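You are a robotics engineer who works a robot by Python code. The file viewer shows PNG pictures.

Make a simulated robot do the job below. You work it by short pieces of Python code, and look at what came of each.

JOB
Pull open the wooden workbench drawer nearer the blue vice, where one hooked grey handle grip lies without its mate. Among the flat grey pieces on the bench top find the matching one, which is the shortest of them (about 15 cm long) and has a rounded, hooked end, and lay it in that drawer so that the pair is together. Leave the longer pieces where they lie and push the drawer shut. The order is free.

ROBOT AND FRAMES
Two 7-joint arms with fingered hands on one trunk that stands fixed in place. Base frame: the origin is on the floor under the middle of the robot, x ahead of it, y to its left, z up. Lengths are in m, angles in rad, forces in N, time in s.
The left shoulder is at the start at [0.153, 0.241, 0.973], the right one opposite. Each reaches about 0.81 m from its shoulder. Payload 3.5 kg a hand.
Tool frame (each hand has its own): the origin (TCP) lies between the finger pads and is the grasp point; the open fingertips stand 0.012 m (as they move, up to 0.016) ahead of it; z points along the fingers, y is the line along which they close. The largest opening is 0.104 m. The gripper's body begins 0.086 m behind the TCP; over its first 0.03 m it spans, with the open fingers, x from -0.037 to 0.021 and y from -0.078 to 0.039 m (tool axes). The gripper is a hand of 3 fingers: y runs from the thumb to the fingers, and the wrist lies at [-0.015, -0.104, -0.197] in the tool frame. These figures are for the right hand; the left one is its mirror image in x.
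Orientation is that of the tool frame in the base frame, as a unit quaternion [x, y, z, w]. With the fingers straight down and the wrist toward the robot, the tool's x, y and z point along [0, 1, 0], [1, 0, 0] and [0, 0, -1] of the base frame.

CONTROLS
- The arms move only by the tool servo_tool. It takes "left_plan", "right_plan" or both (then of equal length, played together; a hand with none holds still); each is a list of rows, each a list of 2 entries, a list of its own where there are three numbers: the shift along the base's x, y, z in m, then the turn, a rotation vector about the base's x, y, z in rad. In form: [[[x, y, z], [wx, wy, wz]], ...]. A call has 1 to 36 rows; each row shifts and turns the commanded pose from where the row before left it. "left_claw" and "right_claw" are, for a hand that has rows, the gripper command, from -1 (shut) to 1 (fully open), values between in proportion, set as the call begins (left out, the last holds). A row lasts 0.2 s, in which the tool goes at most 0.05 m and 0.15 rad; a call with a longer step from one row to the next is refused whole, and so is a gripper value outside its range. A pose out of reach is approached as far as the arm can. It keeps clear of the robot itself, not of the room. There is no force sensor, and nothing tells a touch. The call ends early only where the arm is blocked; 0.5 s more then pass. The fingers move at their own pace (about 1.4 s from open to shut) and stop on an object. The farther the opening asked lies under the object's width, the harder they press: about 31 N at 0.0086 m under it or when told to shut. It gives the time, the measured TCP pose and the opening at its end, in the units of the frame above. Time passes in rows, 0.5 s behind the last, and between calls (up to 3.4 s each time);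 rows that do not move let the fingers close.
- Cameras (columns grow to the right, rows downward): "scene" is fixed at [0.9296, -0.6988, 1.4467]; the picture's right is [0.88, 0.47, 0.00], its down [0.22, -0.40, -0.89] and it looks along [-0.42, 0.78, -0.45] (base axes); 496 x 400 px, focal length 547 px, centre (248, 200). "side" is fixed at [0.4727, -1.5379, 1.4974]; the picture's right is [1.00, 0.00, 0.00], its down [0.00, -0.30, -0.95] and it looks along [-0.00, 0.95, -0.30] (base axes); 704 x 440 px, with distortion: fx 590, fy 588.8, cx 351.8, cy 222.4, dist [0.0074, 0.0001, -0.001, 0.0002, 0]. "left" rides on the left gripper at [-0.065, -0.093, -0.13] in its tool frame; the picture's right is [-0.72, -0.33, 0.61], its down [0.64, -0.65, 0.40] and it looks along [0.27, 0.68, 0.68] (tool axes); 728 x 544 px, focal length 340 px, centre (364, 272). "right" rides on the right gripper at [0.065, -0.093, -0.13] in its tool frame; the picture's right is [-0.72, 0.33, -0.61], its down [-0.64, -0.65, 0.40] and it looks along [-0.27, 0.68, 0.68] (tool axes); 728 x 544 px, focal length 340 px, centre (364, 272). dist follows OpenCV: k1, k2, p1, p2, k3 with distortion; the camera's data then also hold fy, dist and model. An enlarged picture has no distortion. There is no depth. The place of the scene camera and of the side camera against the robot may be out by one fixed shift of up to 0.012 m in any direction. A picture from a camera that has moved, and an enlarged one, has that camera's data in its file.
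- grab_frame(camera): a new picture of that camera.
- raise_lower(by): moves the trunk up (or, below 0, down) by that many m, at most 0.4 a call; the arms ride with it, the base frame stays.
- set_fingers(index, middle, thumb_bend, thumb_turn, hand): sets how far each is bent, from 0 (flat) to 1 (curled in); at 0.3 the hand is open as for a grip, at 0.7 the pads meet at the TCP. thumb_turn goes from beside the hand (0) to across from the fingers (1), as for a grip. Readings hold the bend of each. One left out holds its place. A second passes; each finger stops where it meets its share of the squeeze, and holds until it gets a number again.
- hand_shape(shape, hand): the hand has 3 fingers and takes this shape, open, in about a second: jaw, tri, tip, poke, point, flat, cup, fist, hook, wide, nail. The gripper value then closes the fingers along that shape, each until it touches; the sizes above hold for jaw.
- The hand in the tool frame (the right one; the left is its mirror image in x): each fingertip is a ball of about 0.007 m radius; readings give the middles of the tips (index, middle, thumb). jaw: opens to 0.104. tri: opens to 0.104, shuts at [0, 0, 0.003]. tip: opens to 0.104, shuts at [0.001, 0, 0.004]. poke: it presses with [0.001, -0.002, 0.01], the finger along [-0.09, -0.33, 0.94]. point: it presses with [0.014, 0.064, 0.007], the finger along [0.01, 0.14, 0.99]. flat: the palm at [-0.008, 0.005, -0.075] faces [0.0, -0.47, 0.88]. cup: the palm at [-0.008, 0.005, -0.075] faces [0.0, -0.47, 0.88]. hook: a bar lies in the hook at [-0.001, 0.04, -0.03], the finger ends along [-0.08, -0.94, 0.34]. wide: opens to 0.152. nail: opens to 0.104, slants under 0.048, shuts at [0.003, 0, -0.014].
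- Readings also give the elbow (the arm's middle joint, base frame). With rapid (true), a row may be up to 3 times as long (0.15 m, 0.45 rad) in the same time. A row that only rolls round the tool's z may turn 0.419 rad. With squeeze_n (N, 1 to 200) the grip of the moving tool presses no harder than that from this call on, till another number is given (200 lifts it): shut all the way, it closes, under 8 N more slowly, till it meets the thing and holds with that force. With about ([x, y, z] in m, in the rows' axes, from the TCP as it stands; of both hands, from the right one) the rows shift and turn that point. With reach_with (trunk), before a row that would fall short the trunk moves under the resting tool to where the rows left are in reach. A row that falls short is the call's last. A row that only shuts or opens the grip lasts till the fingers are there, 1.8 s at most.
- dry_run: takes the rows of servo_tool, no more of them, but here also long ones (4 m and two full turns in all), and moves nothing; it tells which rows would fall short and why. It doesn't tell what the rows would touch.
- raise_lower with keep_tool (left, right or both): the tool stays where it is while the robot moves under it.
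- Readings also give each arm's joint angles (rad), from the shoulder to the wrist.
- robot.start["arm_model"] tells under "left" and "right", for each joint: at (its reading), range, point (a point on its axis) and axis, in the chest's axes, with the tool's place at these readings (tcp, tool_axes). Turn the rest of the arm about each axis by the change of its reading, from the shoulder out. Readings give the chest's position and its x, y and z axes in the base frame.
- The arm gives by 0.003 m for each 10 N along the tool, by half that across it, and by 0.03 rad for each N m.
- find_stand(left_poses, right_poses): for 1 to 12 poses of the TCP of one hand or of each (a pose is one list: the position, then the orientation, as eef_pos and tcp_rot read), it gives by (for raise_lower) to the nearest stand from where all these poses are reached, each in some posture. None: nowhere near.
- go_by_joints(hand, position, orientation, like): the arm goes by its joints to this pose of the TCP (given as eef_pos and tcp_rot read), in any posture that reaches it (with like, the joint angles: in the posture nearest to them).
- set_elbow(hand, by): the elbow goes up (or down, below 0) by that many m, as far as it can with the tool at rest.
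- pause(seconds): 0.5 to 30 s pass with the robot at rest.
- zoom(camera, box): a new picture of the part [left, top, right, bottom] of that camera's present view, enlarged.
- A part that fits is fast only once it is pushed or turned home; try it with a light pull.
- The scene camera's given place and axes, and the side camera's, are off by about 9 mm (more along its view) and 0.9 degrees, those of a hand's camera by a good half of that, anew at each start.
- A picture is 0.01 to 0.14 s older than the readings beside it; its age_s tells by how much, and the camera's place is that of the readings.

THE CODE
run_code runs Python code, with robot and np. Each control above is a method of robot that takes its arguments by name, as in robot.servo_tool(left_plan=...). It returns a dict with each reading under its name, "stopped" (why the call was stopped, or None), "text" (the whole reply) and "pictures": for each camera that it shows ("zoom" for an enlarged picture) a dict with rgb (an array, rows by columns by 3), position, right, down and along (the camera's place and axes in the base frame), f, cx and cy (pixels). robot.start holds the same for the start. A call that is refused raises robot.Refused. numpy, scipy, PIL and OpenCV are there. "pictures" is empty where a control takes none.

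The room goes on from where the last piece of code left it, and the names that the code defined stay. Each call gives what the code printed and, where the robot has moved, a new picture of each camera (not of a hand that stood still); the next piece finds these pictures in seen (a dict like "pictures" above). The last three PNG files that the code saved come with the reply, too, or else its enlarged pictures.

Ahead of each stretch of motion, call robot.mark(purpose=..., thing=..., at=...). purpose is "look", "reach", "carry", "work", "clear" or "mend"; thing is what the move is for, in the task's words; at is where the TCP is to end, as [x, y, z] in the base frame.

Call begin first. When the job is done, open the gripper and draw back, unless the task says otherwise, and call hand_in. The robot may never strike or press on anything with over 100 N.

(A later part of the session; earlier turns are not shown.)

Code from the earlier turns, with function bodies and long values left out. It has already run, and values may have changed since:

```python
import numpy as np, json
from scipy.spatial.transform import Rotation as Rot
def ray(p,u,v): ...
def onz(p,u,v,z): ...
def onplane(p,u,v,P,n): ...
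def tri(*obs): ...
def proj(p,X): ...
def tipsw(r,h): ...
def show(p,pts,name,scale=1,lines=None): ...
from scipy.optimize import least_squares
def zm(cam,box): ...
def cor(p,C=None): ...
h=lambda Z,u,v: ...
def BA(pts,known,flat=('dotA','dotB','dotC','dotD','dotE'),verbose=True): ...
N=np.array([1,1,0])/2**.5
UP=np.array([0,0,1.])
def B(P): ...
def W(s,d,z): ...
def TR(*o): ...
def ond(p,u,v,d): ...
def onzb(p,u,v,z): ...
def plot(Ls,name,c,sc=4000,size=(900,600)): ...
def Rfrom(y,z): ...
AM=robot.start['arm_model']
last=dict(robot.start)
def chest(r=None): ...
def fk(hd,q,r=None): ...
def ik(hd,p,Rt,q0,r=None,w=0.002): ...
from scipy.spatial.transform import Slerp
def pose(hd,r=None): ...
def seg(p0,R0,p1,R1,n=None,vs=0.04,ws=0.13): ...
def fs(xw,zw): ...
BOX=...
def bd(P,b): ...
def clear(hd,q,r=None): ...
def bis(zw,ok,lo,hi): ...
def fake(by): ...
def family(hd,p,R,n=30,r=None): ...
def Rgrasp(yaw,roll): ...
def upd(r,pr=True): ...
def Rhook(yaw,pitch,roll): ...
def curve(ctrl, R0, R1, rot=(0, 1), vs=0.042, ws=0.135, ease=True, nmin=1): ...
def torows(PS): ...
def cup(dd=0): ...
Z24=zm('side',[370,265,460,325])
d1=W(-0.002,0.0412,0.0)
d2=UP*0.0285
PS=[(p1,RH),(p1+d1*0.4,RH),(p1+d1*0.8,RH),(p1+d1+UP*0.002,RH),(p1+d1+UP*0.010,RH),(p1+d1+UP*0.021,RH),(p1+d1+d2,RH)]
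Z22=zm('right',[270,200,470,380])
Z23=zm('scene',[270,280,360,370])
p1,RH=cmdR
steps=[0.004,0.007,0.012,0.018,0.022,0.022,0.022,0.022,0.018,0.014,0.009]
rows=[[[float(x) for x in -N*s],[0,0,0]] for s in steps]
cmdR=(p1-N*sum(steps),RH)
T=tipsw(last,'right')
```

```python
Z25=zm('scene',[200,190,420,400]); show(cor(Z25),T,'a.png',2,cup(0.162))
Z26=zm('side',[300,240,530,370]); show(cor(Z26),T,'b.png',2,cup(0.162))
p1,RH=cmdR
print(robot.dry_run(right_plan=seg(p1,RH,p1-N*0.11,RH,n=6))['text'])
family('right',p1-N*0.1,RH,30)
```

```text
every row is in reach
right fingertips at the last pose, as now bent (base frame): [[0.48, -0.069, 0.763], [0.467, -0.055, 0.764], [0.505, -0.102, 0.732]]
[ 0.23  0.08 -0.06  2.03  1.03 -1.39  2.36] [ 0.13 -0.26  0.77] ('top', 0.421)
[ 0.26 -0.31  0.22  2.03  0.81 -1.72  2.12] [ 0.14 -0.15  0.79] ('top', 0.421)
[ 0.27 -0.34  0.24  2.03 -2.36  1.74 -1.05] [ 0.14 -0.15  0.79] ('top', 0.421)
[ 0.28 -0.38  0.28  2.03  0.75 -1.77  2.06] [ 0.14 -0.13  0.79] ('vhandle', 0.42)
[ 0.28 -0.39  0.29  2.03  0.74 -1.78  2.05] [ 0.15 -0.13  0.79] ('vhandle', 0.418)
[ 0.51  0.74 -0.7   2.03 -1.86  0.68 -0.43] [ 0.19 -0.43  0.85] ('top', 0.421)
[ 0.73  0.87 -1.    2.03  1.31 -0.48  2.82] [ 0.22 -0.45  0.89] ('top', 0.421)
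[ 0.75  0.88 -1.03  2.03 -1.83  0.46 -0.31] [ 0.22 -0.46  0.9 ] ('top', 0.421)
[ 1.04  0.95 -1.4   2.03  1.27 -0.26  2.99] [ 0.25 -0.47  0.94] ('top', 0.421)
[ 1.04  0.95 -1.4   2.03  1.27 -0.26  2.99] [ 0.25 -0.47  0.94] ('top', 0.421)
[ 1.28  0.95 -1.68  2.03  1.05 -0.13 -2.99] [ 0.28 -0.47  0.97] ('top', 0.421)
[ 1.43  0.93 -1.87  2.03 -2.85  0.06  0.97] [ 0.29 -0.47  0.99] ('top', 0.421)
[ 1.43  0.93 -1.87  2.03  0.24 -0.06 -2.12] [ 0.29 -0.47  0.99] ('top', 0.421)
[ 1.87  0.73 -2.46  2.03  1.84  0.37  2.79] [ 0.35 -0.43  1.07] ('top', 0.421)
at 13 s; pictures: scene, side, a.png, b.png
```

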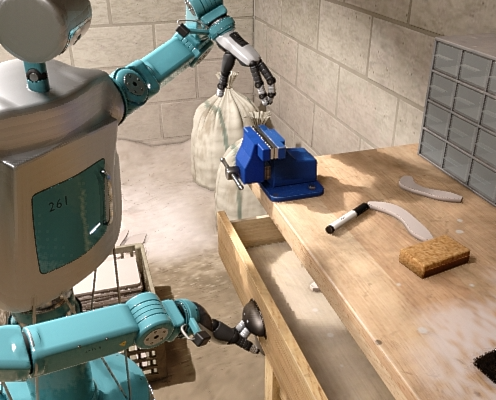

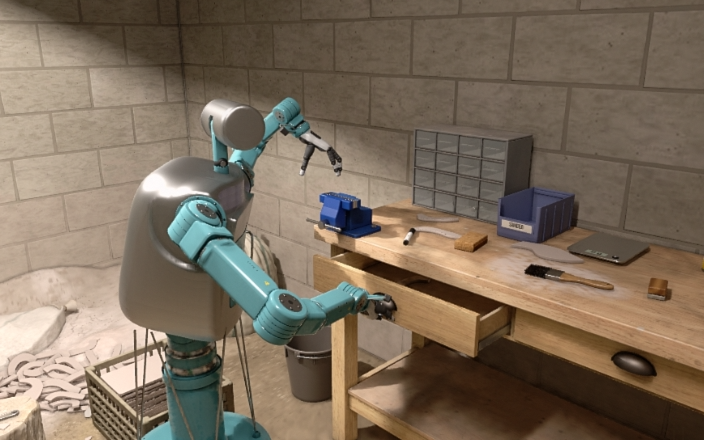

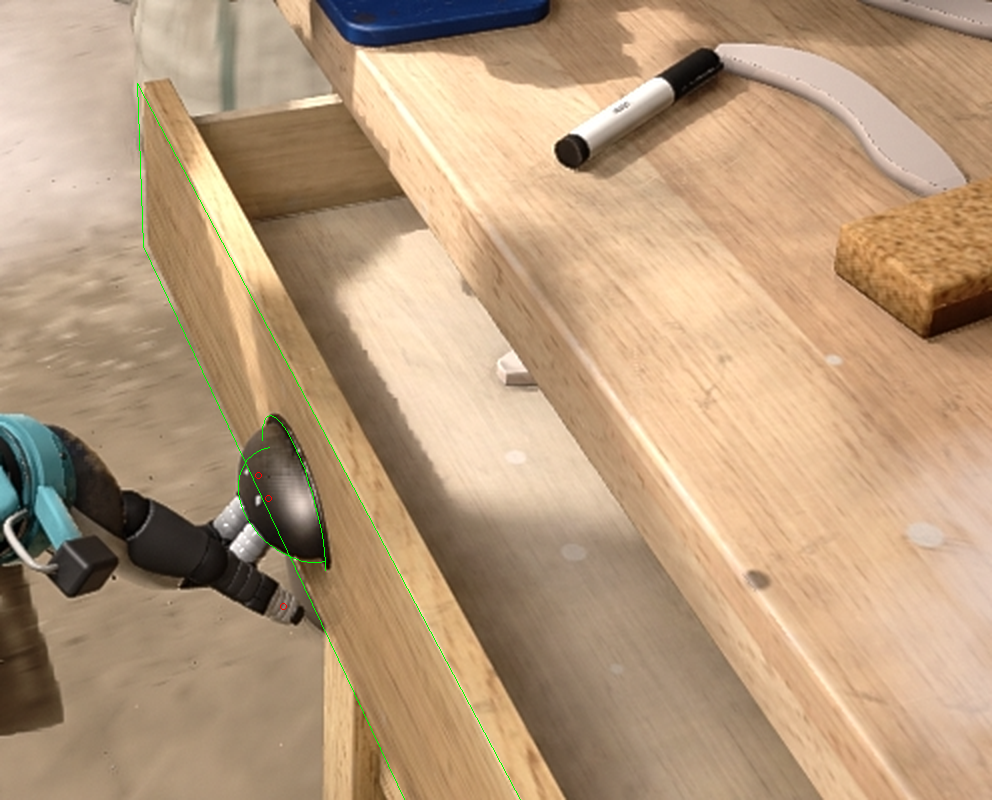

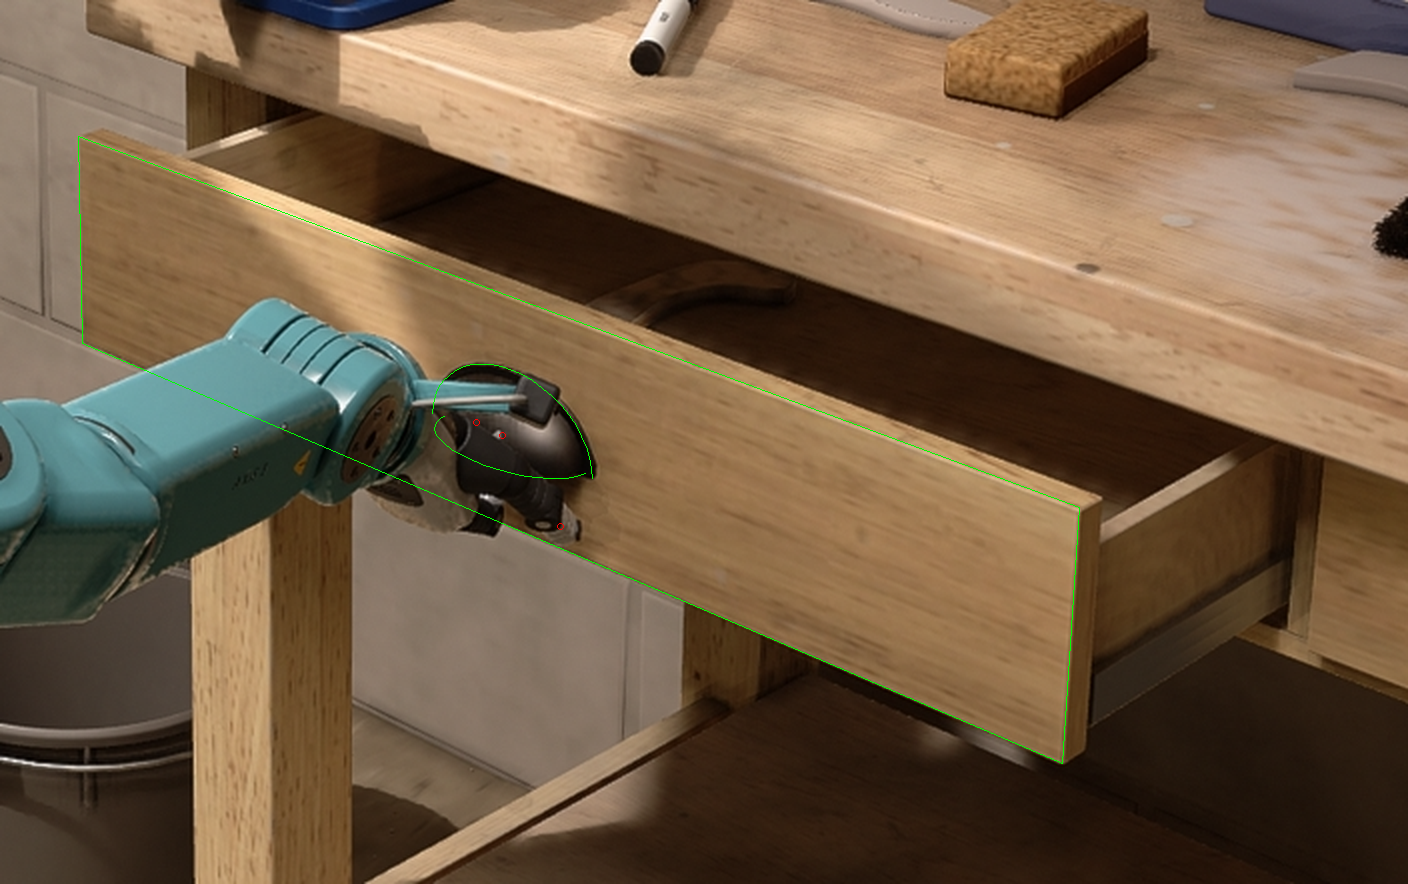

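```python
p1,RH=cmdR
mid=np.array([-0.001,0.0296,-0.016])
tip0=p1+RH.apply(mid)
RH2=Rhook(17,10,4)
sl=Slerp([0,1],Rot.concatenate([RH,RH2]))
ds=np.cumsum([0,0.005,0.011,0.014,0.014,0.011,0.005])
PS=[(tip0-N*d-UP*0.0015*d/ds[-1]-sl(d/ds[-1]).apply(mid),sl(d/ds[-1])) for d in ds]
robot.mark(purpose='work',thing='drawer nearer the vice (pull open)',at=[float(x) for x in PS[-1][0]])
upd(robot.servo_tool(right_plan=torows(PS)));cmdR=PS[-1]
T=tipsw(last,'right');print([B(x) for x in T],cmdR[0])
Z25=zm('scene',[170,190,390,400]); show(cor(Z25),T,'a.png',2,cup(0.222))
```

```text
clock: 14.4
left_eef_pos: [0.3676, 0.3443, 1.078]
left_tcp_rot: [0.707, 0.707, 0.0, 0.0]
left_finger_gap: 0.1038
left_shape: jaw
left_bend: [0.3, 0.3, 0.3, 0.97]
left_fingertips: [[-0.0059, 0.0579, 0.0036], [0.0115, 0.0592, 0.0039], [0.0005, -0.059, 0.0018]]
left_joint angles: [0.864, 1.696, 0.239, 2.346, 1.805, -1.627, 0.799]
left_elbow: [0.1065, 0.5398, 1.1276]
right_eef_pos: [0.5191, -0.016, 0.7967]
right_tcp_rot: [-0.614, 0.174, -0.162, 0.752]
right_finger_gap: 0.0359
right_shape: hook
right_bend: [0.68, 0.61, 0.76, 0.13]
right_fingertips: [[0.0082, 0.0284, -0.019], [-0.0114, 0.0301, -0.0134], [0.0489, 0.0481, -0.0421]]
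right_joint angles: [0.817, 0.747, -1.077, 1.957, 1.038, -0.469, 2.988]
right_elbow: [0.2493, -0.4298, 0.8808]
right joints allow a turn about the tool's z of: [1.92, -1.571]
trunk travel left (down, up): [-0.175, 0.579]
chest position: [0.0897, 0.0013, 1.0803]
chest axes: [[0.9686, -0.0001, -0.2488], [0.0, 1.0, -0.0004], [0.2488, 0.0004, 0.9686]]
[array([0.3884, 0.3449, 0.7648]), array([0.3679, 0.3444, 0.7654]), array([0.4314, 0.3386, 0.7387])] [ 0.5171 -0.0189  0.7935]
at 14 s; pictures: scene, right, side, a.png
```

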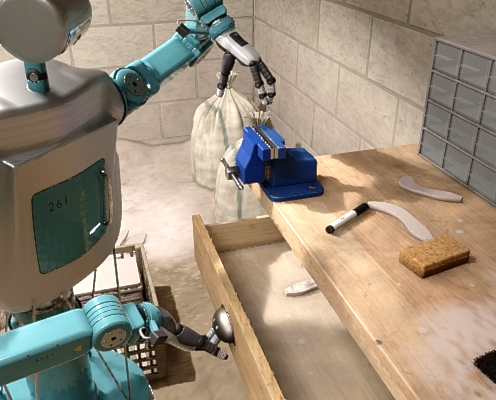

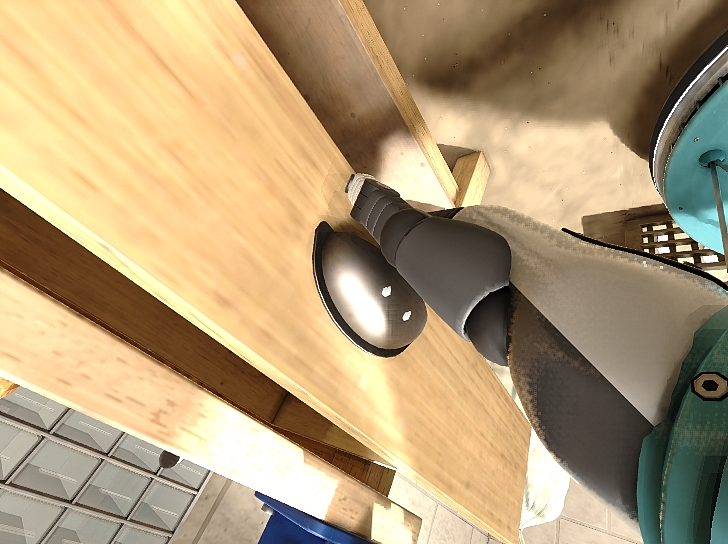

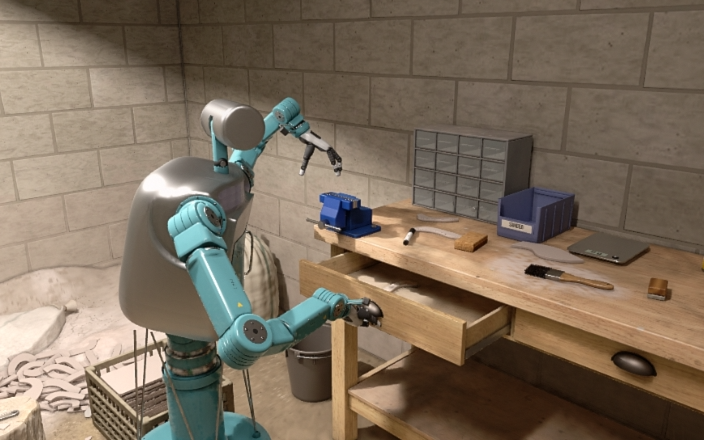

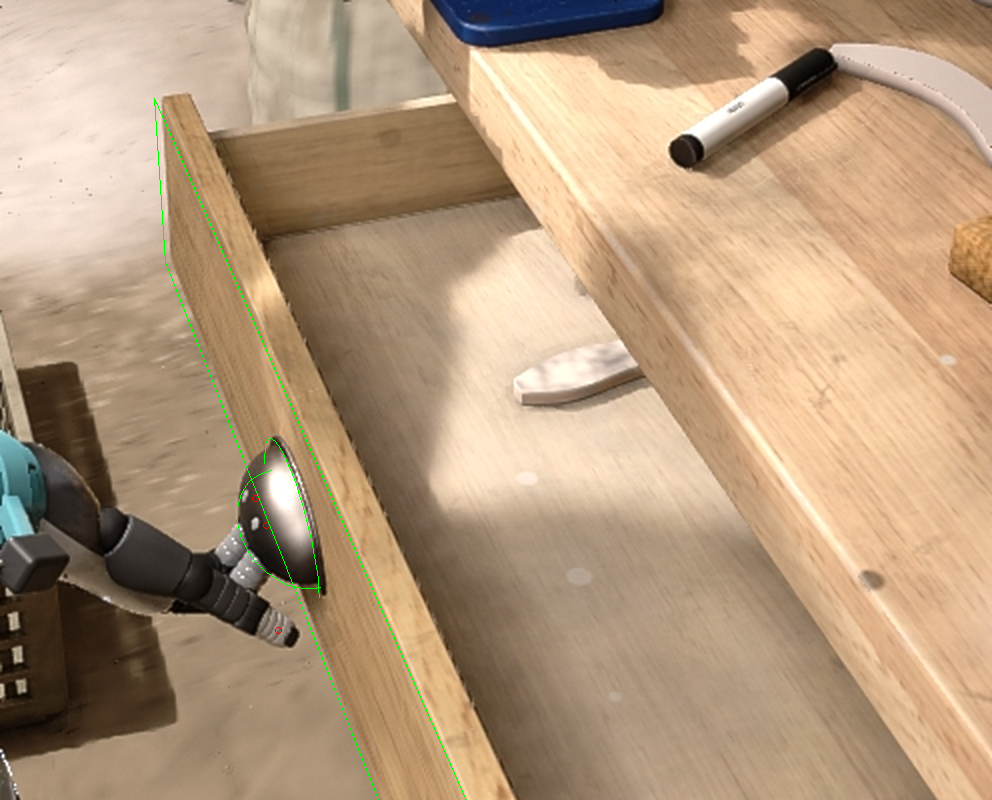

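```python
p1,RH=cmdR
steps=[0.005,0.010,0.011,0.010,0.005]
rows=[[[float(x) for x in -N*s-UP*0.0003],[0,0,0]] for s in steps]
pe=p1-N*sum(steps)-UP*0.0015
robot.mark(purpose='work',thing='drawer nearer the vice (pull open)',at=[float(x) for x in pe])
upd(robot.servo_tool(right_plan=rows));cmdR=(pe,RH)
T=tipsw(last,'right');print([B(x) for x in T],cmdR[0])
Z25=zm('scene',[170,190,390,400]); show(cor(Z25),T,'a.png',2,cup(0.26))
Z26=zm('side',[320,245,460,325]); show(cor(Z26),T,'b.png',2,cup(0.26))
```

```text
clock: 15.9
left_eef_pos: [0.3676, 0.3444, 1.0778]
left_tcp_rot: [0.707, 0.707, 0.0, 0.0]
left_finger_gap: 0.1038
left_shape: jaw
left_bend: [0.3, 0.3, 0.3, 0.97]
left_fingertips: [[-0.0059, 0.0579, 0.0036], [0.0115, 0.0592, 0.0039], [0.0005, -0.059, 0.0018]]
left_joint angles: [0.864, 1.696, 0.237, 2.347, 1.803, -1.627, 0.799]
left_elbow: [0.1065, 0.5398, 1.1276]
right_eef_pos: [0.4905, -0.0436, 0.7941]
right_tcp_rot: [-0.615, 0.173, -0.163, 0.752]
right_finger_gap: 0.0357
right_shape: hook
right_bend: [0.69, 0.6, 0.76, 0.13]
right_fingertips: [[0.0088, 0.0277, -0.0194], [-0.0102, 0.0304, -0.0131], [0.0489, 0.0481, -0.0421]]
right_joint angles: [0.627, 0.824, -0.916, 2.061, 1.089, -0.499, 2.868]
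right_elbow: [0.2041, -0.4452, 0.8765]
right joints allow a turn about the tool's z of: [1.92, -1.571]
trunk travel left (down, up): [-0.175, 0.579]
chest position: [0.0896, 0.0013, 1.0806]
chest axes: [[0.9686, -0.0001, -0.2485], [0.0, 1.0, -0.0004], [0.2485, 0.0004, 0.9686]]
[array([0.3885, 0.3048, 0.7628]), array([0.3683, 0.3054, 0.7625]), array([0.4309, 0.2989, 0.7362])] [ 0.4881 -0.0479  0.792 ]
at 16 s; pictures: scene, right, side, a.png, b.png
```

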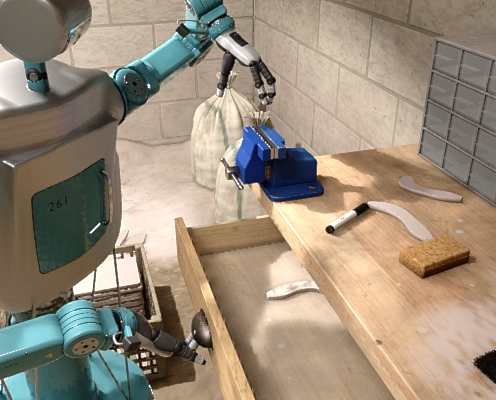

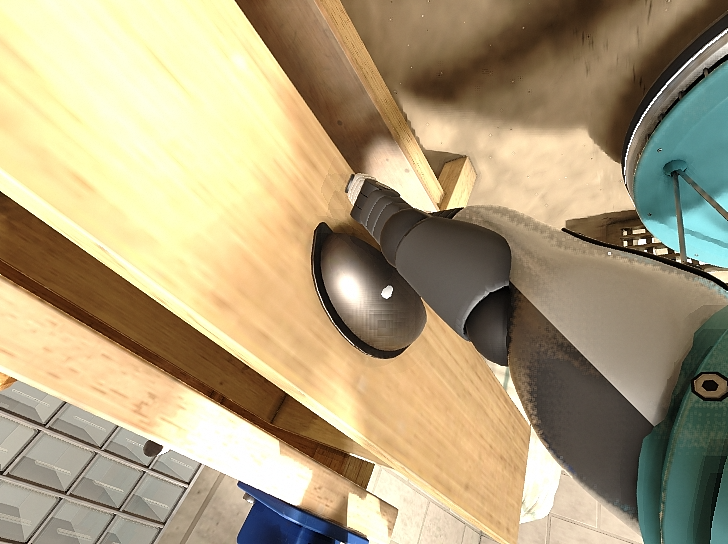

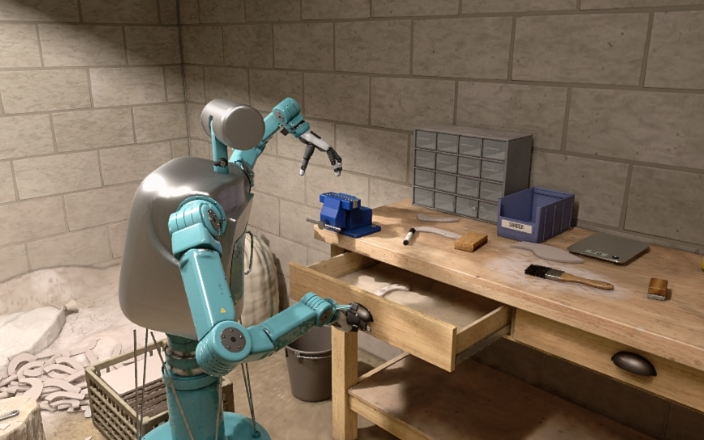

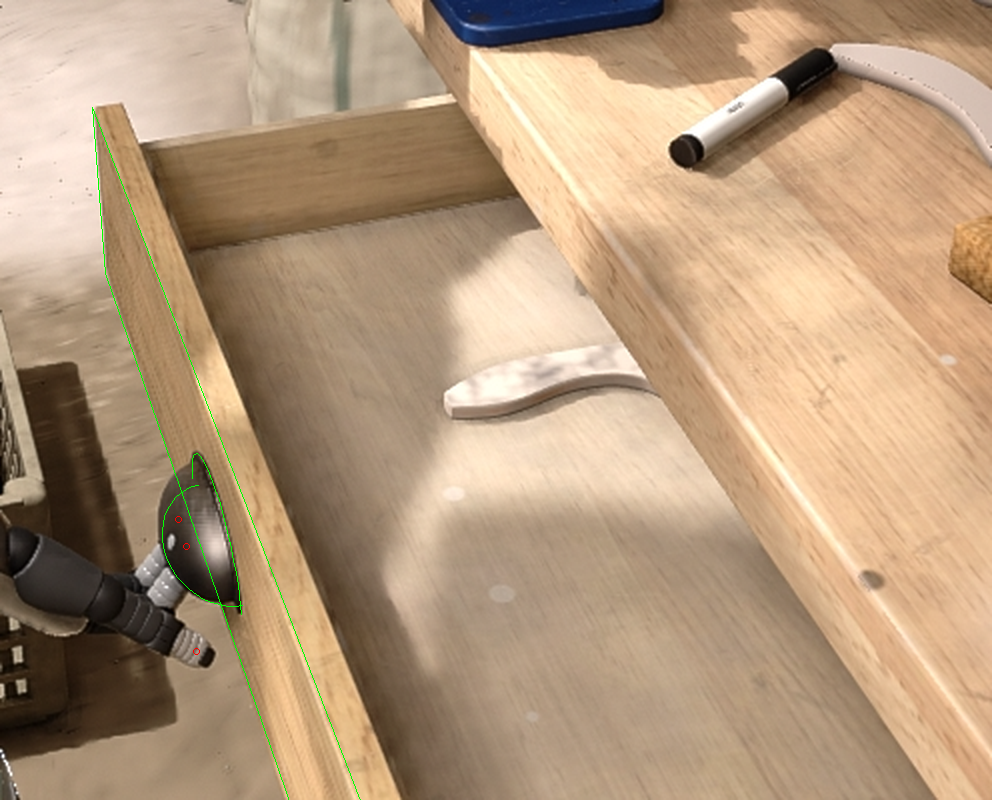

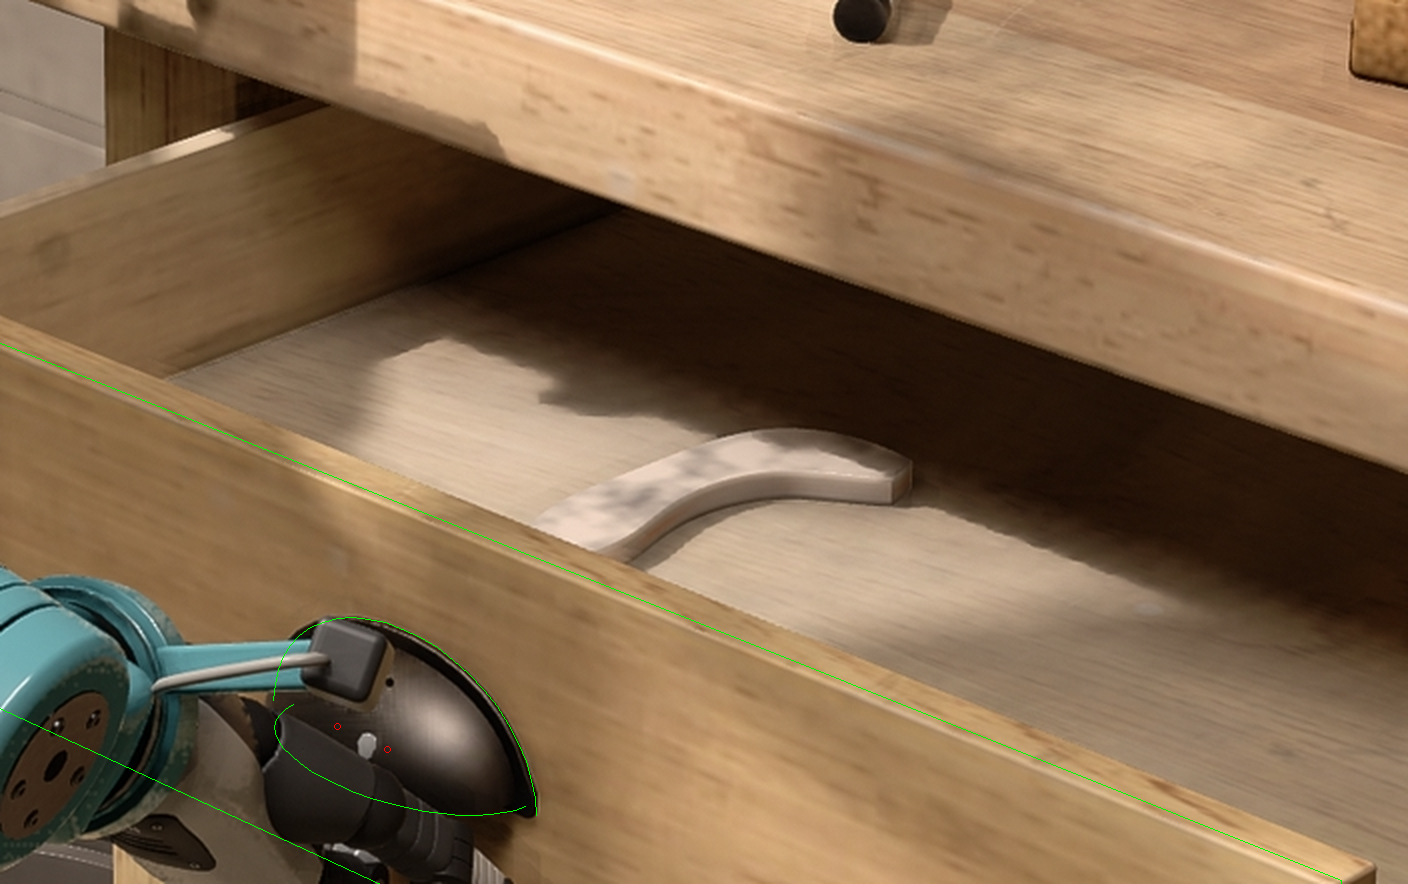

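```python
def planeof(p,a,b):
    o,d1=ray(cor(p),*a);_,d2=ray(cor(p),*b);n=np.cross(d1,d2);return o,n/np.linalg.norm(n)
o,nn=planeof(Z26,(86,189.5),(305,106))
for u,v in [(195,252),(400,216),(520,196)]: print('floor line',B(onplane(cor(Z25),u/2,v/2,o,nn)))
o,nn=planeof(Z26,(0,216/2),(330/2,104/2))
for u,v in [(150,149),(450,102)]: print('side top',B(onplane(cor(Z25),u/2,v/2,o,nn)))
# dots on the drawer floor seen at two openings
print('dot',onzb(Z25,454/2,494/2,0.725))
for z in (0.72,0.73,0.735,0.74):
    print(z,[onzb(Z25,u/2,v/2,z)[:2] for u,v in [(445,395),(452,407),(520,395),(600,374),(620,343),(520,360)]],'|',[onzb(Z26,u/2,v/2,z)[:2] for u,v in [(540,517),(700,447),(790,429),(910,462),(892,481),(760,476),(650,525)]])
print('front inner top',onzb(Z25,124/2,103/2,0.826))
```

```text
floor line [0.0721 0.3798 0.7145]
floor line [0.0734 0.5145 0.7154]
floor line [0.0823 0.5935 0.7206]
side top [0.0806 0.3541 0.7994]
side top [0.0828 0.5444 0.7997]
dot [0.3499 0.4547 0.725 ]
0.72 [array([0.2635, 0.4796]), array([0.2749, 0.4798]), array([0.2764, 0.5196]), array([0.2722, 0.5698]), array([0.2485, 0.5923]), array([0.246 , 0.5312])] | [array([0.2465, 0.5196]), array([0.2455, 0.5973]), array([0.2566, 0.6294]), array([0.302 , 0.6362]), array([0.3077, 0.6203]), array([0.2749, 0.5933]), array([0.2754, 0.5396])]
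0.73 [array([0.2758, 0.4752]), array([0.287 , 0.4754]), array([0.2884, 0.5148]), array([0.2843, 0.5642]), array([0.2609, 0.5865]), array([0.2585, 0.5262])] | [array([0.2617, 0.503 ]), array([0.2607, 0.5798]), array([0.2718, 0.6114]), array([0.3166, 0.6182]), array([0.3221, 0.6024]), array([0.2897, 0.5758]), array([0.2903, 0.5228])]
0.735 [array([0.2819, 0.4731]), array([0.293 , 0.4733]), array([0.2944, 0.5123]), array([0.2904, 0.5615]), array([0.2671, 0.5835]), array([0.2647, 0.5236])] | [array([0.2694, 0.4947]), array([0.2684, 0.571 ]), array([0.2793, 0.6025]), array([0.3238, 0.6091]), array([0.3294, 0.5935]), array([0.2972, 0.5671]), array([0.2978, 0.5144])]
0.74 [array([0.288 , 0.4709]), array([0.299 , 0.4711]), array([0.3005, 0.5099]), array([0.2964, 0.5587]), array([0.2733, 0.5806]), array([0.2709, 0.5211])] | [array([0.277 , 0.4865]), array([0.276 , 0.5623]), array([0.2869, 0.5935]), array([0.3311, 0.6001]), array([0.3366, 0.5846]), array([0.3046, 0.5583]), array([0.3052, 0.506 ])]
front inner top [0.0672 0.3426 0.826 ]
at 16 s; pictures: none, as the robot has not moved
```

```python
def jac(hd,q,r=None):
    p,R,_=fk(hd,q,r);J=np.zeros((6,7))
    for i in range(7):
        dq=np.array(q,float);dq[i]+=1e-5;p2,R2,_=fk(hd,dq,r)
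        J[:3,i]=(p2-p)/1e-5;J[3:,i]=Rot.from_matrix(R2@R.T).as_rotvec()/1e-5
    return p,R,J
def sim(hd,q,PS,r=None,sub=3,Wt=None):
    q=np.array(q,float);out=[q.copy()];rg=np.array(AM[hd]['range'])
    Wi=np.diag(1/np.array(Wt if Wt is not None else np.ones(7)))
    for a,b in zip(PS[:-1],PS[1:]):
        rv=(b[1]*a[1].inv()).as_rotvec()
        for k in range(1,sub+1):
            pt=a[0]+(b[0]-a[0])*k/sub;Rt=Rot.from_rotvec(rv*k/sub)*a[1]
            for it in range(2):
                p,R,J=jac(hd,q,r);e=np.r_[pt-p,(Rt*Rot.from_matrix(R).inv()).as_rotvec()]
                dq=Wi@J.T@np.linalg.solve(J@Wi@J.T+1e-6*np.eye(6),e)
                bad=((q+dq<rg[:,0])|(q+dq>rg[:,1]))
                if bad.any():
                    J[:,bad]=0;dq=Wi@J.T@np.linalg.solve(J@Wi@J.T+1e-5*np.eye(6),e)
                q=q+dq
        out.append(q.copy())
    return out
pa=np.array([0.4614,-0.083,1.1466]);Ra=Rot.from_quat([0.708,0.706,0,0]);RHa=Rhook(17,10,10)
pb=np.array([0.6535,0.112,0.7646])
PSa=curve([pa,W(0.385,0.36,0.90),W(0.38,0.40,0.76),pb],Ra,RHa,rot=(0,0.9))
o=sim('right',[2.442,0.487,-1.311,1.859,1.616,-1.813,1.375],PSa);print(o[-1],fk('right',o[-1])[2][3],'real [1.173,0.148,-1.25,1.011,1.789,-0.461,2.337] [0.3582,-0.2578,0.9006]')
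pc=np.array([0.6816,0.1426,0.7925]);pd=np.array([0.5623,0.0222,0.7946])
o=sim('right',[1.173,0.148,-1.25,1.011,1.789,-0.461,2.337],[(pb,RHa),(pc,RHa)],sub=6);print(o[-1],fk('right',o[-1])[2][3],'real [1.285,0.014,-1.274,0.803,1.909,-0.499,2.269] [0.3711,-0.2155,0.9263]')
o=sim('right',[1.285,0.014,-1.274,0.803,1.909,-0.499,2.269],[(pc,RHa),(pd,RHa)],sub=20);print(o[-1],fk('right',o[-1])[2][3],'real [1.182,0.632,-1.435,1.719,1.323,-0.297,2.995] [0.3205,-0.396,0.924]')
o=sim('right',[0.817,0.747,-1.077,1.957,1.038,-0.469,2.988],[(np.array([0.5191,-0.016,0.7967]),RH),(np.array([0.4905,-0.0436,0.7941]),RH)],sub=8);print(o[-1],fk('right',o[-1])[2][3],'real [0.627,0.824,-0.916,2.061,1.089,-0.499,2.868] [0.2041,-0.4452,0.8765]')
```

```text
[ 1.1513  0.1507 -1.2091  1.0248  1.7244 -0.4806  2.3743] [ 0.3521 -0.258   0.8958] real [1.173,0.148,-1.25,1.011,1.789,-0.461,2.337] [0.3582,-0.2578,0.9006]
[ 1.2576  0.008  -1.2109  0.8087  1.8269 -0.5241  2.2971] [ 0.3694 -0.2148  0.9228] real [1.285,0.014,-1.274,0.803,1.909,-0.499,2.269] [0.3711,-0.2155,0.9263]
[ 1.1946  0.6446 -1.447   1.7279  1.3399 -0.3014  2.9979] [ 0.3201 -0.3978  0.9271] real [1.182,0.632,-1.435,1.719,1.323,-0.297,2.995] [0.3205,-0.396,0.924]
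[ 0.7548  0.8751 -1.0687  2.0638  1.0495 -0.4302  2.9888] [ 0.2237 -0.4547  0.8962] real [0.627,0.824,-0.916,2.061,1.089,-0.499,2.868] [0.2041,-0.4452,0.8765]
at 16 s; pictures: none, as the robot has not moved
```

```python
def report(hd,qs,every=2):
    for i,q in enumerate(qs):
        if i%every==0 or i==len(qs)-1: print(i,np.round(q,2),np.round(fk(hd,q)[2][3],3),clear(hd,q))
pl,Rl=pose('left');ql=np.array(last['left_joint angles'])
G=np.array([0.741,0.463,0.8895]);Rg=Rgrasp(38,11)
print('wrist dist',np.linalg.norm(G+Rg.apply([0.015,-0.104,-0.197])-fk('left',ql)[2][1]))
pre=G+np.array([-0.012,-0.004,0.05])
P1=curve([pl,np.array([0.55,0.42,1.10]),np.array([0.70,0.45,1.03]),pre],Rl,Rg)+[(G,Rg)]
qs=sim('left',ql,P1);report('left',qs)
L=W(0.355,0.445,0.732);RL=Rgrasp(38,11)
P2=[(G,Rg)]+curve([pre,np.array([0.66,0.40,1.0]),W(0.35,0.5,1.03),L+UP*0.2],Rg,RL)+curve([L+UP*0.2,L],RL,RL)[1:]
qs2=sim('left',qs[-1],P2);report('left',qs2)
```

```text
wrist dist 0.5539943469241975
0 [ 0.86  1.7   0.24  2.35  1.8  -1.63  0.8 ] [0.106 0.54  1.128] ('vhandle', 0.247)
2 [ 0.57  1.89  0.28  2.17  1.75 -1.37  0.78] [0.103 0.525 1.182] ('vhandle', 0.251)
4 [ 0.24  2.07  0.36  1.94  1.73 -1.16  0.81] [0.138 0.503 1.227] ('vhandle', 0.251)
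6 [-0.06  2.22  0.42  1.68  1.74 -1.    0.89] [0.193 0.476 1.249] ('vhandle', 0.249)
8 [-0.35  2.36  0.46  1.4   1.78 -0.9   0.99] [0.257 0.445 1.245] ('jaws', 0.228)
10 [-0.64  2.5   0.5   1.09  1.84 -0.84  1.13] [0.32  0.41  1.213] ('jaws', 0.191)
12 [-0.81  2.56  0.53  0.94  1.82 -0.84  1.26] [0.349 0.394 1.181] ('jaws', 0.162)
13 [-0.97  2.56  0.63  0.83  1.75 -0.8   1.27] [0.363 0.392 1.142] ('jaws', 0.126)
0 [-0.97  2.56  0.63  0.83  1.75 -0.8   1.27] [0.363 0.392 1.142] ('jaws', 0.126)
2 [-0.74  2.52  0.58  1.08  1.7  -0.9   1.37] [0.335 0.405 1.194] ('jaws', 0.173)
4 [-0.56  2.54  0.54  1.39  1.62 -0.97  1.62] [0.312 0.4   1.236] ('jaws', 0.184)
6 [-0.53  2.56  0.7   1.57  1.53 -1.15  1.82] [0.31  0.393 1.245] ('jaws', 0.184)
8 [-0.68  2.56  1.03  1.67  1.41 -1.42  1.99] [0.331 0.386 1.223] ('jaws', 0.191)
10 [-0.94  2.56  1.41  1.75  1.36 -1.73  2.11] [0.359 0.383 1.172] ('jaws', 0.152)
12 [-1.76  2.56  2.36  2.29  0.75 -2.46  1.93] [0.357 0.389 0.982] ('jaws', 0.007)
14 [-1.76  2.56  2.27  2.35  0.79 -2.46  2.05] [0.357 0.388 0.98 ] ('jaws', 0.003)
16 [-1.76  2.56  2.21  2.38  0.81 -2.46  2.14] [0.357 0.387 0.979] ('jaws', 0.0)
18 [-1.76  2.56  1.57  1.92  0.21 -1.84  2.  ] [0.352 0.382 0.962] ('jaws', 0.0)
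20 [-1.76  2.56  1.63  1.97  0.55 -1.81  2.28] [0.353 0.382 0.963] ('jaws', 0.0)
21 [-1.76  2.56  1.6   1.95  0.54 -1.78  2.3 ] [0.352 0.382 0.963] ('jaws', 0.0)
at 16 s; pictures: none, as the robot has not moved
```

```python
def ikfix(hd,p,Rt,q0,j,val):
    rg=np.array(AM[hd]['range'])
    def f(q):
        a,R,_=fk(hd,q);return np.r_[a-p,0.2*(Rot.from_matrix(R)*Rt.inv()).as_rotvec(),0.1*(q[j]-val)]
    s=least_squares(f,np.array(q0,float),bounds=(rg[:,0],rg[:,1]));return s.x,np.linalg.norm(s.fun)
pre=G+np.array([-0.03,-0.008,0.07])
for q3 in (-2.2,-2.45):
    qp,e=ikfix('left',pre,Rg,[2.3,0.7,-2.3,1.1,1.5,-1,1.2],2,q3);print('q3',q3,qp,e)
    qs=sim('left',qp,[(pre,Rg),(G+UP*0.03,Rg),(G,Rg)]);report('left',qs,5)
    for yaw,roll,s_ in [(38,11,0.355),(45,11,0.355),(30,11,0.355)]:
        L=W(s_,0.445,0.732);RL=Rgrasp(yaw,roll)
        P2=[(G,Rg)]+curve([G+UP*0.04,np.array([0.66,0.40,1.0]),W(0.35,0.5,1.03),L+UP*0.2],Rg,RL)+curve([L+UP*0.2,L],RL,RL)[1:]
        print(yaw,roll,s_);qs2=sim('left',qs[-1],P2);report('left',qs2,4)
```

```text
q3 -2.2 [ 2.2809  0.7576 -2.2     1.0739  1.4414 -1.0686  1.3353] 2.4225635991364546e-11
0 [ 2.28  0.76 -2.2   1.07  1.44 -1.07  1.34] [0.327 0.432 1.164] ('jaws', 0.16)
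2 [ 2.07  0.66 -2.18  0.83  1.48 -0.92  1.28] [0.359 0.407 1.121] ('jaws', 0.111)
38 11 0.355
0 [ 2.07  0.66 -2.18  0.83  1.48 -0.92  1.28] [0.359 0.407 1.121] ('jaws', 0.111)
4 [ 2.38  0.74 -2.22  1.34  1.38 -1.17  1.58] [0.319 0.43  1.187] ('jaws', 0.173)
8 [ 2.49  0.57 -2.16  1.66  1.43 -1.38  1.98] [0.329 0.384 1.228] ('jaws', 0.191)
12 [ 2.43  0.23 -2.06  1.71  1.52 -1.48  2.34] [0.362 0.286 1.236] ('jaws', 0.204)
16 [ 2.28  0.11 -2.13  1.74  1.41 -1.42  2.55] [0.386 0.251 1.197] ('jaws', 0.167)
20 [ 2.01  0.01 -2.29  1.62  1.2  -1.3   2.72] [0.409 0.224 1.115] ('jaws', 0.099)
21 [ 1.98 -0.   -2.31  1.6   1.18 -1.29  2.73] [0.41  0.22  1.105] ('jaws', 0.093)
45 11 0.355
0 [ 2.07  0.66 -2.18  0.83  1.48 -0.92  1.28] [0.359 0.407 1.121] ('jaws', 0.111)
4 [ 2.38  0.76 -2.22  1.35  1.38 -1.16  1.55] [0.317 0.432 1.186] ('jaws', 0.173)
8 [ 2.49  0.6  -2.16  1.68  1.41 -1.35  1.92] [0.325 0.391 1.226] ('jaws', 0.189)
12 [ 2.44  0.27 -2.06  1.76  1.48 -1.43  2.27] [0.359 0.298 1.237] ('jaws', 0.202)
16 [ 2.29  0.15 -2.13  1.79  1.34 -1.36  2.48] [0.385 0.264 1.198] ('jaws', 0.161)
20 [ 2.02  0.06 -2.29  1.68  1.11 -1.26  2.66] [0.409 0.237 1.116] ('jaws', 0.091)
21 [ 1.99  0.04 -2.31  1.66  1.09 -1.25  2.67] [0.41  0.234 1.106] ('jaws', 0.085)
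30 11 0.355
0 [ 2.07  0.66 -2.18  0.83  1.48 -0.92  1.28] [0.359 0.407 1.121] ('jaws', 0.111)
4 [ 2.38  0.73 -2.23  1.34  1.38 -1.19  1.61] [0.321 0.427 1.188] ('jaws', 0.173)
8 [ 2.48  0.54 -2.16  1.64  1.45 -1.42  2.04] [0.333 0.377 1.229] ('jaws', 0.192)
12 [ 2.42  0.19 -2.06  1.65  1.57 -1.54  2.42] [0.365 0.273 1.235] ('jaws', 0.205)
16 [ 2.27  0.06 -2.13  1.66  1.49 -1.48  2.63] [0.388 0.236 1.194] ('jaws', 0.171)
20 [ 2.   -0.03 -2.29  1.55  1.3  -1.35  2.78] [0.408 0.21  1.111] ('jaws', 0.106)
21 [ 1.97 -0.05 -2.3   1.53  1.28 -1.33  2.79] [0.409 0.207 1.101] ('jaws', 0.1)
q3 -2.45 [ 2.3814  0.6866 -2.45    1.0739  1.6172 -0.9571  1.3408] 2.238050136561052e-11
0 [ 2.38  0.69 -2.45  1.07  1.62 -0.96  1.34] [0.328 0.419 1.187] ('jaws', 0.173)
2 [ 2.14  0.6  -2.41  0.83  1.67 -0.84  1.28] [0.362 0.397 1.137] ('jaws', 0.122)
38 11 0.355
0 [ 2.14  0.6  -2.41  0.83  1.67 -0.84  1.28] [0.362 0.397 1.137] ('jaws', 0.122)
4 [ 2.51  0.65 -2.49  1.34  1.55 -1.03  1.6 ] [0.317 0.41  1.217] ('jaws', 0.181)
8 [ 2.64  0.45 -2.41  1.66  1.58 -1.19  1.99] [0.315 0.357 1.265] ('jaws', 0.196)
12 [ 2.59  0.12 -2.27  1.71  1.68 -1.28  2.33] [0.338 0.258 1.273] ('jaws', 0.227)
16 [ 2.45 -0.01 -2.33  1.74  1.58 -1.2   2.57] [0.365 0.217 1.235] ('jaws', 0.195)
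20 [ 2.15 -0.14 -2.49  1.62  1.36 -1.09  2.79] [0.397 0.184 1.15 ] ('jaws', 0.138)
21 [ 2.11 -0.15 -2.51  1.6   1.34 -1.08  2.8 ] [0.399 0.181 1.139] ('vhandle', 0.133)
45 11 0.355
0 [ 2.14  0.6  -2.41  0.83  1.67 -0.84  1.28] [0.362 0.397 1.137] ('jaws', 0.122)
4 [ 2.51  0.66 -2.48  1.35  1.55 -1.01  1.57] [0.316 0.413 1.216] ('jaws', 0.181)
8 [ 2.65  0.48 -2.41  1.68  1.57 -1.16  1.94] [0.312 0.364 1.264] ('jaws', 0.194)
12 [ 2.6   0.17 -2.27  1.75  1.63 -1.22  2.27] [0.336 0.27  1.274] ('jaws', 0.222)
16 [ 2.45  0.03 -2.33  1.79  1.49 -1.14  2.52] [0.364 0.23  1.238] ('jaws', 0.188)
20 [ 2.16 -0.09 -2.49  1.68  1.25 -1.06  2.75] [0.399 0.197 1.152] ('jaws', 0.128)
21 [ 2.12 -0.1  -2.5   1.66  1.23 -1.05  2.77] [0.401 0.194 1.141] ('vhandle', 0.123)
30 11 0.355
0 [ 2.14  0.6  -2.41  0.83  1.67 -0.84  1.28] [0.362 0.397 1.137] ('jaws', 0.122)
4 [ 2.51  0.64 -2.49  1.34  1.55 -1.04  1.63] [0.319 0.407 1.218] ('jaws', 0.181)
8 [ 2.63  0.42 -2.41  1.64  1.61 -1.23  2.05] [0.319 0.348 1.266] ('jaws', 0.199)
12 [ 2.58  0.08 -2.27  1.65  1.74 -1.34  2.4 ] [0.341 0.244 1.27 ] ('jaws', 0.232)
16 [ 2.43 -0.06 -2.33  1.66  1.67 -1.26  2.63] [0.366 0.203 1.231] ('jaws', 0.202)
20 [ 2.14 -0.18 -2.49  1.55  1.48 -1.14  2.82] [0.395 0.172 1.145] ('jaws', 0.146)
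21 [ 2.1  -0.19 -2.51  1.53  1.47 -1.13  2.83] [0.397 0.169 1.134] ('jaws', 0.141)
at 16 s; pictures: none, as the robot has not moved
```

```python
def Rgrasp(yaw,roll,pitch=0):
    t=np.radians(yaw);y=np.array([np.sin(t),np.cos(t),0]);R=Rfrom(y,[0,0,-1]);x=R.apply([1,0,0])
    return Rot.from_rotvec(-y*np.radians(roll))*Rot.from_rotvec(-x*np.radians(pitch))*R
G=np.array([0.736,0.467,0.8925]);Rg=Rgrasp(40,6,3)
print(Rg.as_matrix(),'wrist',G+Rg.apply([0.015,-0.104,-0.197]),np.linalg.norm(G+Rg.apply([0.015,-0.104,-0.197])-fk('left',ql)[2][1]))
hpL=np.array([[-0.006,0.058,0.011],[0.011,0.059,0.011],[0,-0.059,0.01],[0,0.074,-0.04],[-0.065,-0.093,-0.13]])
for pre in (G+np.array([-0.035,-0.012,0.085]),G+np.array([-0.06,-0.02,0.13])):
    qp,e=ikfix('left',pre,Rg,[2.3,0.7,-2.3,1.1,1.5,-1,1.2],2,-2.42);print(pre,qp,e)
    for t in np.linspace(0,1,11):
        q=ql+(qp-ql)*t;p,R,P=fk('left',q)
        print(round(t,1),p.round(3),P[3].round(2),clear('left',q),round(min(bd(X,b) for X in p+hpL@R.T for b in BOX.values()),3),R[:,2].round(2))
print(robot.find_stand(left_poses=[list(G)+list(Rg.as_quat())])['text'])
```

```text
[[-0.7618  0.6377  0.1136]
 [ 0.6393  0.7685 -0.027 ]
 [-0.1045  0.052  -0.9932]] wrist [0.6359 0.402  1.0812] 0.550738170768594
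[0.701  0.455  0.9775] [ 2.4186  0.689  -2.42    1.1258  1.5222 -1.047   1.3296] 1.1993064112060878e-13
0.0 [0.368 0.346 1.077] [0.11 0.54 1.13] ('vhandle', 0.247) 0.061 [-0.  0. -1.]
0.1 [0.402 0.345 1.064] [0.13 0.54 1.1 ] ('vhandle', 0.241) 0.048 [-0.03 -0.22 -0.97]
0.2 [0.44  0.339 1.046] [0.15 0.54 1.08] ('jaws', 0.22) 0.04 [-0.07 -0.4  -0.91]
0.3 [0.479 0.327 1.023] [0.18 0.54 1.06] ('jaws', 0.185) 0.022 [-0.11 -0.52 -0.85]
0.4 [0.517 0.311 0.996] [0.21 0.53 1.06] ('jaws', 0.151) 0.001 [-0.15 -0.59 -0.79]
0.5 [0.552 0.296 0.966] [0.24 0.51 1.06] ('jaws', 0.126) 0.001 [-0.18 -0.61 -0.77]
0.6 [0.585 0.29  0.937] [0.27 0.5  1.08] ('jaws', 0.112) 0.02 [-0.18 -0.58 -0.79]
0.7 [0.616 0.299 0.915] [0.3  0.48 1.1 ] ('jaws', 0.111) 0.0 [-0.16 -0.51 -0.84]
0.8 [0.647 0.33  0.907] [0.31 0.46 1.13] ('jaws', 0.124) 0.0 [-0.1  -0.4  -0.91]
0.9 [0.677 0.384 0.924] [0.32 0.44 1.16] ('jaws', 0.148) 0.023 [-0.01 -0.24 -0.97]
1.0 [0.701 0.455 0.978] [0.32 0.42 1.2 ] ('jaws', 0.18) 0.085 [ 0.11 -0.03 -0.99]
[0.676  0.447  1.0225] [ 2.5574  0.7287 -2.42    1.2395  1.5231 -1.146   1.3336] 1.4411455438936283e-12
0.0 [0.368 0.346 1.077] [0.11 0.54 1.13] ('vhandle', 0.247) 0.061 [-0.  0. -1.]
0.1 [0.399 0.345 1.066] [0.12 0.54 1.1 ] ('vhandle', 0.241) 0.05 [-0.03 -0.21 -0.98]
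0.2 [0.434 0.339 1.051] [0.15 0.54 1.08] ('jaws', 0.226) 0.043 [-0.06 -0.37 -0.93]
0.3 [0.47  0.327 1.033] [0.18 0.54 1.07] ('jaws', 0.195) 0.03 [-0.1  -0.49 -0.87]
0.4 [0.505 0.31  1.012] [0.21 0.53 1.07] ('jaws', 0.165) 0.015 [-0.14 -0.55 -0.82]
0.5 [0.539 0.295 0.99 ] [0.24 0.52 1.07] ('jaws', 0.143) 0.0 [-0.17 -0.56 -0.81]
0.6 [0.571 0.288 0.969] [0.27 0.5  1.09] ('jaws', 0.133) 0.022 [-0.18 -0.54 -0.82]
0.7 [0.602 0.296 0.954] [0.29 0.48 1.12] ('jaws', 0.135) 0.041 [-0.15 -0.47 -0.87]
0.8 [0.632 0.325 0.952] [0.3  0.47 1.15] ('jaws', 0.151) 0.043 [-0.1  -0.37 -0.92]
0.9 [0.658 0.376 0.972] [0.31 0.45 1.18] ('jaws', 0.177) 0.071 [-0.   -0.22 -0.98]
1.0 [0.676 0.447 1.022] [0.3  0.43 1.22] ('jaws', 0.202) 0.104 [ 0.11 -0.03 -0.99]
by: -0.1
at 16 s; pictures: scene, side
```

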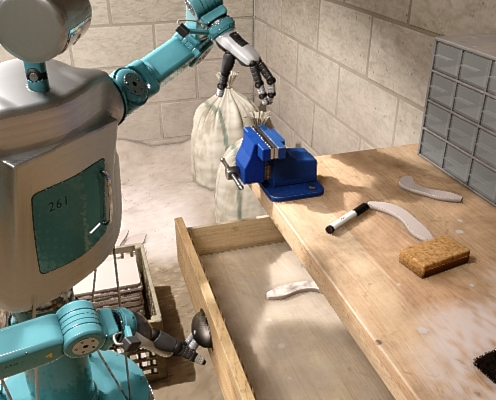

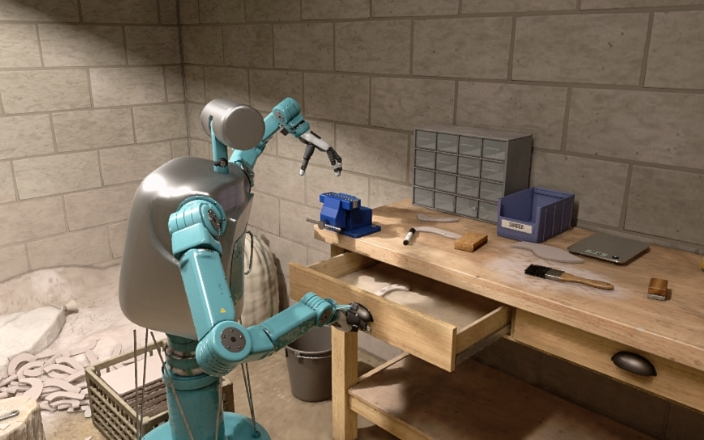

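```python
def jpath(qa,qb,n=15):
    cl=9;ca=9;P=[]
    for t in np.linspace(0,1,n):
        q=qa+(qb-qa)*t;p,R,_=fk('left',q);P.append(p)
        cl=min(cl,min(bd(X,b) for X in p+hpL@R.T for b in BOX.values()))
    P=np.array(P);return cl,np.linalg.norm(np.diff(P,axis=0),axis=1).sum(),P
res=[]
for x,y in [(0.50,0.42),(0.55,0.42),(0.55,0.48),(0.60,0.45),(0.60,0.50),(0.65,0.48)]:
  for z in (1.08,1.12,1.16):
    for ori in [(40,6,3),(70,0,0),(40,6,20),(60,15,15)]:
      for q3 in (-2.1,-2.42):
        Rw=Rgrasp(*ori);qp,e=ikfix('left',np.array([x,y,z]),Rw,[2.5,0.8,-2.3,1.5,1.5,-1.2,1.2],2,q3)
        if e>1e-4: continue
        cl,ln,P=jpath(ql,qp,9)
        res.append((ln+np.linalg.norm(G-[x,y,z]),cl,x,y,z,ori,q3,qp.round(2),P[:,2].min().round(3)))
for r in sorted([r for r in res if r[1]>0.04],key=lambda r:r[0])[:15]: print(np.round(r[0],3),np.round(r[1],3),*r[2:])
```

```text
0.46 0.047 0.5 0.42 1.08 (60, 15, 15) -2.1 [ 2.94  1.52 -2.1   2.19  1.19 -1.47  1.25] 1.07
0.476 0.044 0.55 0.42 1.08 (60, 15, 15) -2.1 [ 2.81  1.37 -2.1   2.03  1.17 -1.33  1.28] 1.065
0.48 0.048 0.5 0.42 1.08 (70, 0, 0) -2.1 [ 2.88  1.29 -2.1   1.9   1.48 -1.55  0.87] 1.061
0.493 0.042 0.5 0.42 1.08 (40, 6, 3) -2.1 [ 2.85  1.21 -2.1   1.98  1.34 -1.73  1.49] 1.05
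0.497 0.054 0.55 0.48 1.08 (60, 15, 15) -2.1 [ 2.83  1.47 -2.1   1.89  1.19 -1.28  1.06] 1.074
0.501 0.043 0.55 0.42 1.08 (70, 0, 0) -2.1 [ 2.77  1.15 -2.1   1.71  1.49 -1.43  0.83] 1.054
0.507 0.047 0.6 0.45 1.08 (60, 15, 15) -2.1 [ 2.7   1.27 -2.1   1.78  1.19 -1.18  1.18] 1.062
0.518 0.059 0.55 0.42 1.12 (60, 15, 15) -2.1 [ 2.89  1.3  -2.1   1.94  1.26 -1.37  1.23] 1.077
0.52 0.048 0.55 0.48 1.08 (70, 0, 0) -2.1 [ 2.77  1.22 -2.1   1.58  1.48 -1.42  0.64] 1.057
0.522 0.059 0.5 0.42 1.12 (70, 0, 0) -2.1 [ 2.95  1.21 -2.1   1.79  1.55 -1.59  0.82] 1.073
0.527 0.043 0.55 0.48 1.08 (40, 6, 3) -2.1 [ 2.75  1.18 -2.1   1.69  1.28 -1.59  1.28] 1.048
0.531 0.056 0.6 0.5 1.08 (60, 15, 15) -2.1 [ 2.71  1.33 -2.1   1.66  1.24 -1.13  1.01] 1.066
0.533 0.041 0.6 0.45 1.08 (60, 15, 15) -2.42 [ 2.95  1.21 -2.42  1.78  1.26 -1.08  1.22] 1.055
0.533 0.042 0.5 0.42 1.12 (40, 6, 20) -2.1 [ 2.91  1.17 -2.1   2.13  1.13 -1.81  1.59] 1.057
0.534 0.055 0.5 0.42 1.12 (40, 6, 3) -2.1 [ 2.92  1.14 -2.1   1.88  1.41 -1.76  1.43] 1.064
at 16 s; pictures: none, as the robot has not moved
```

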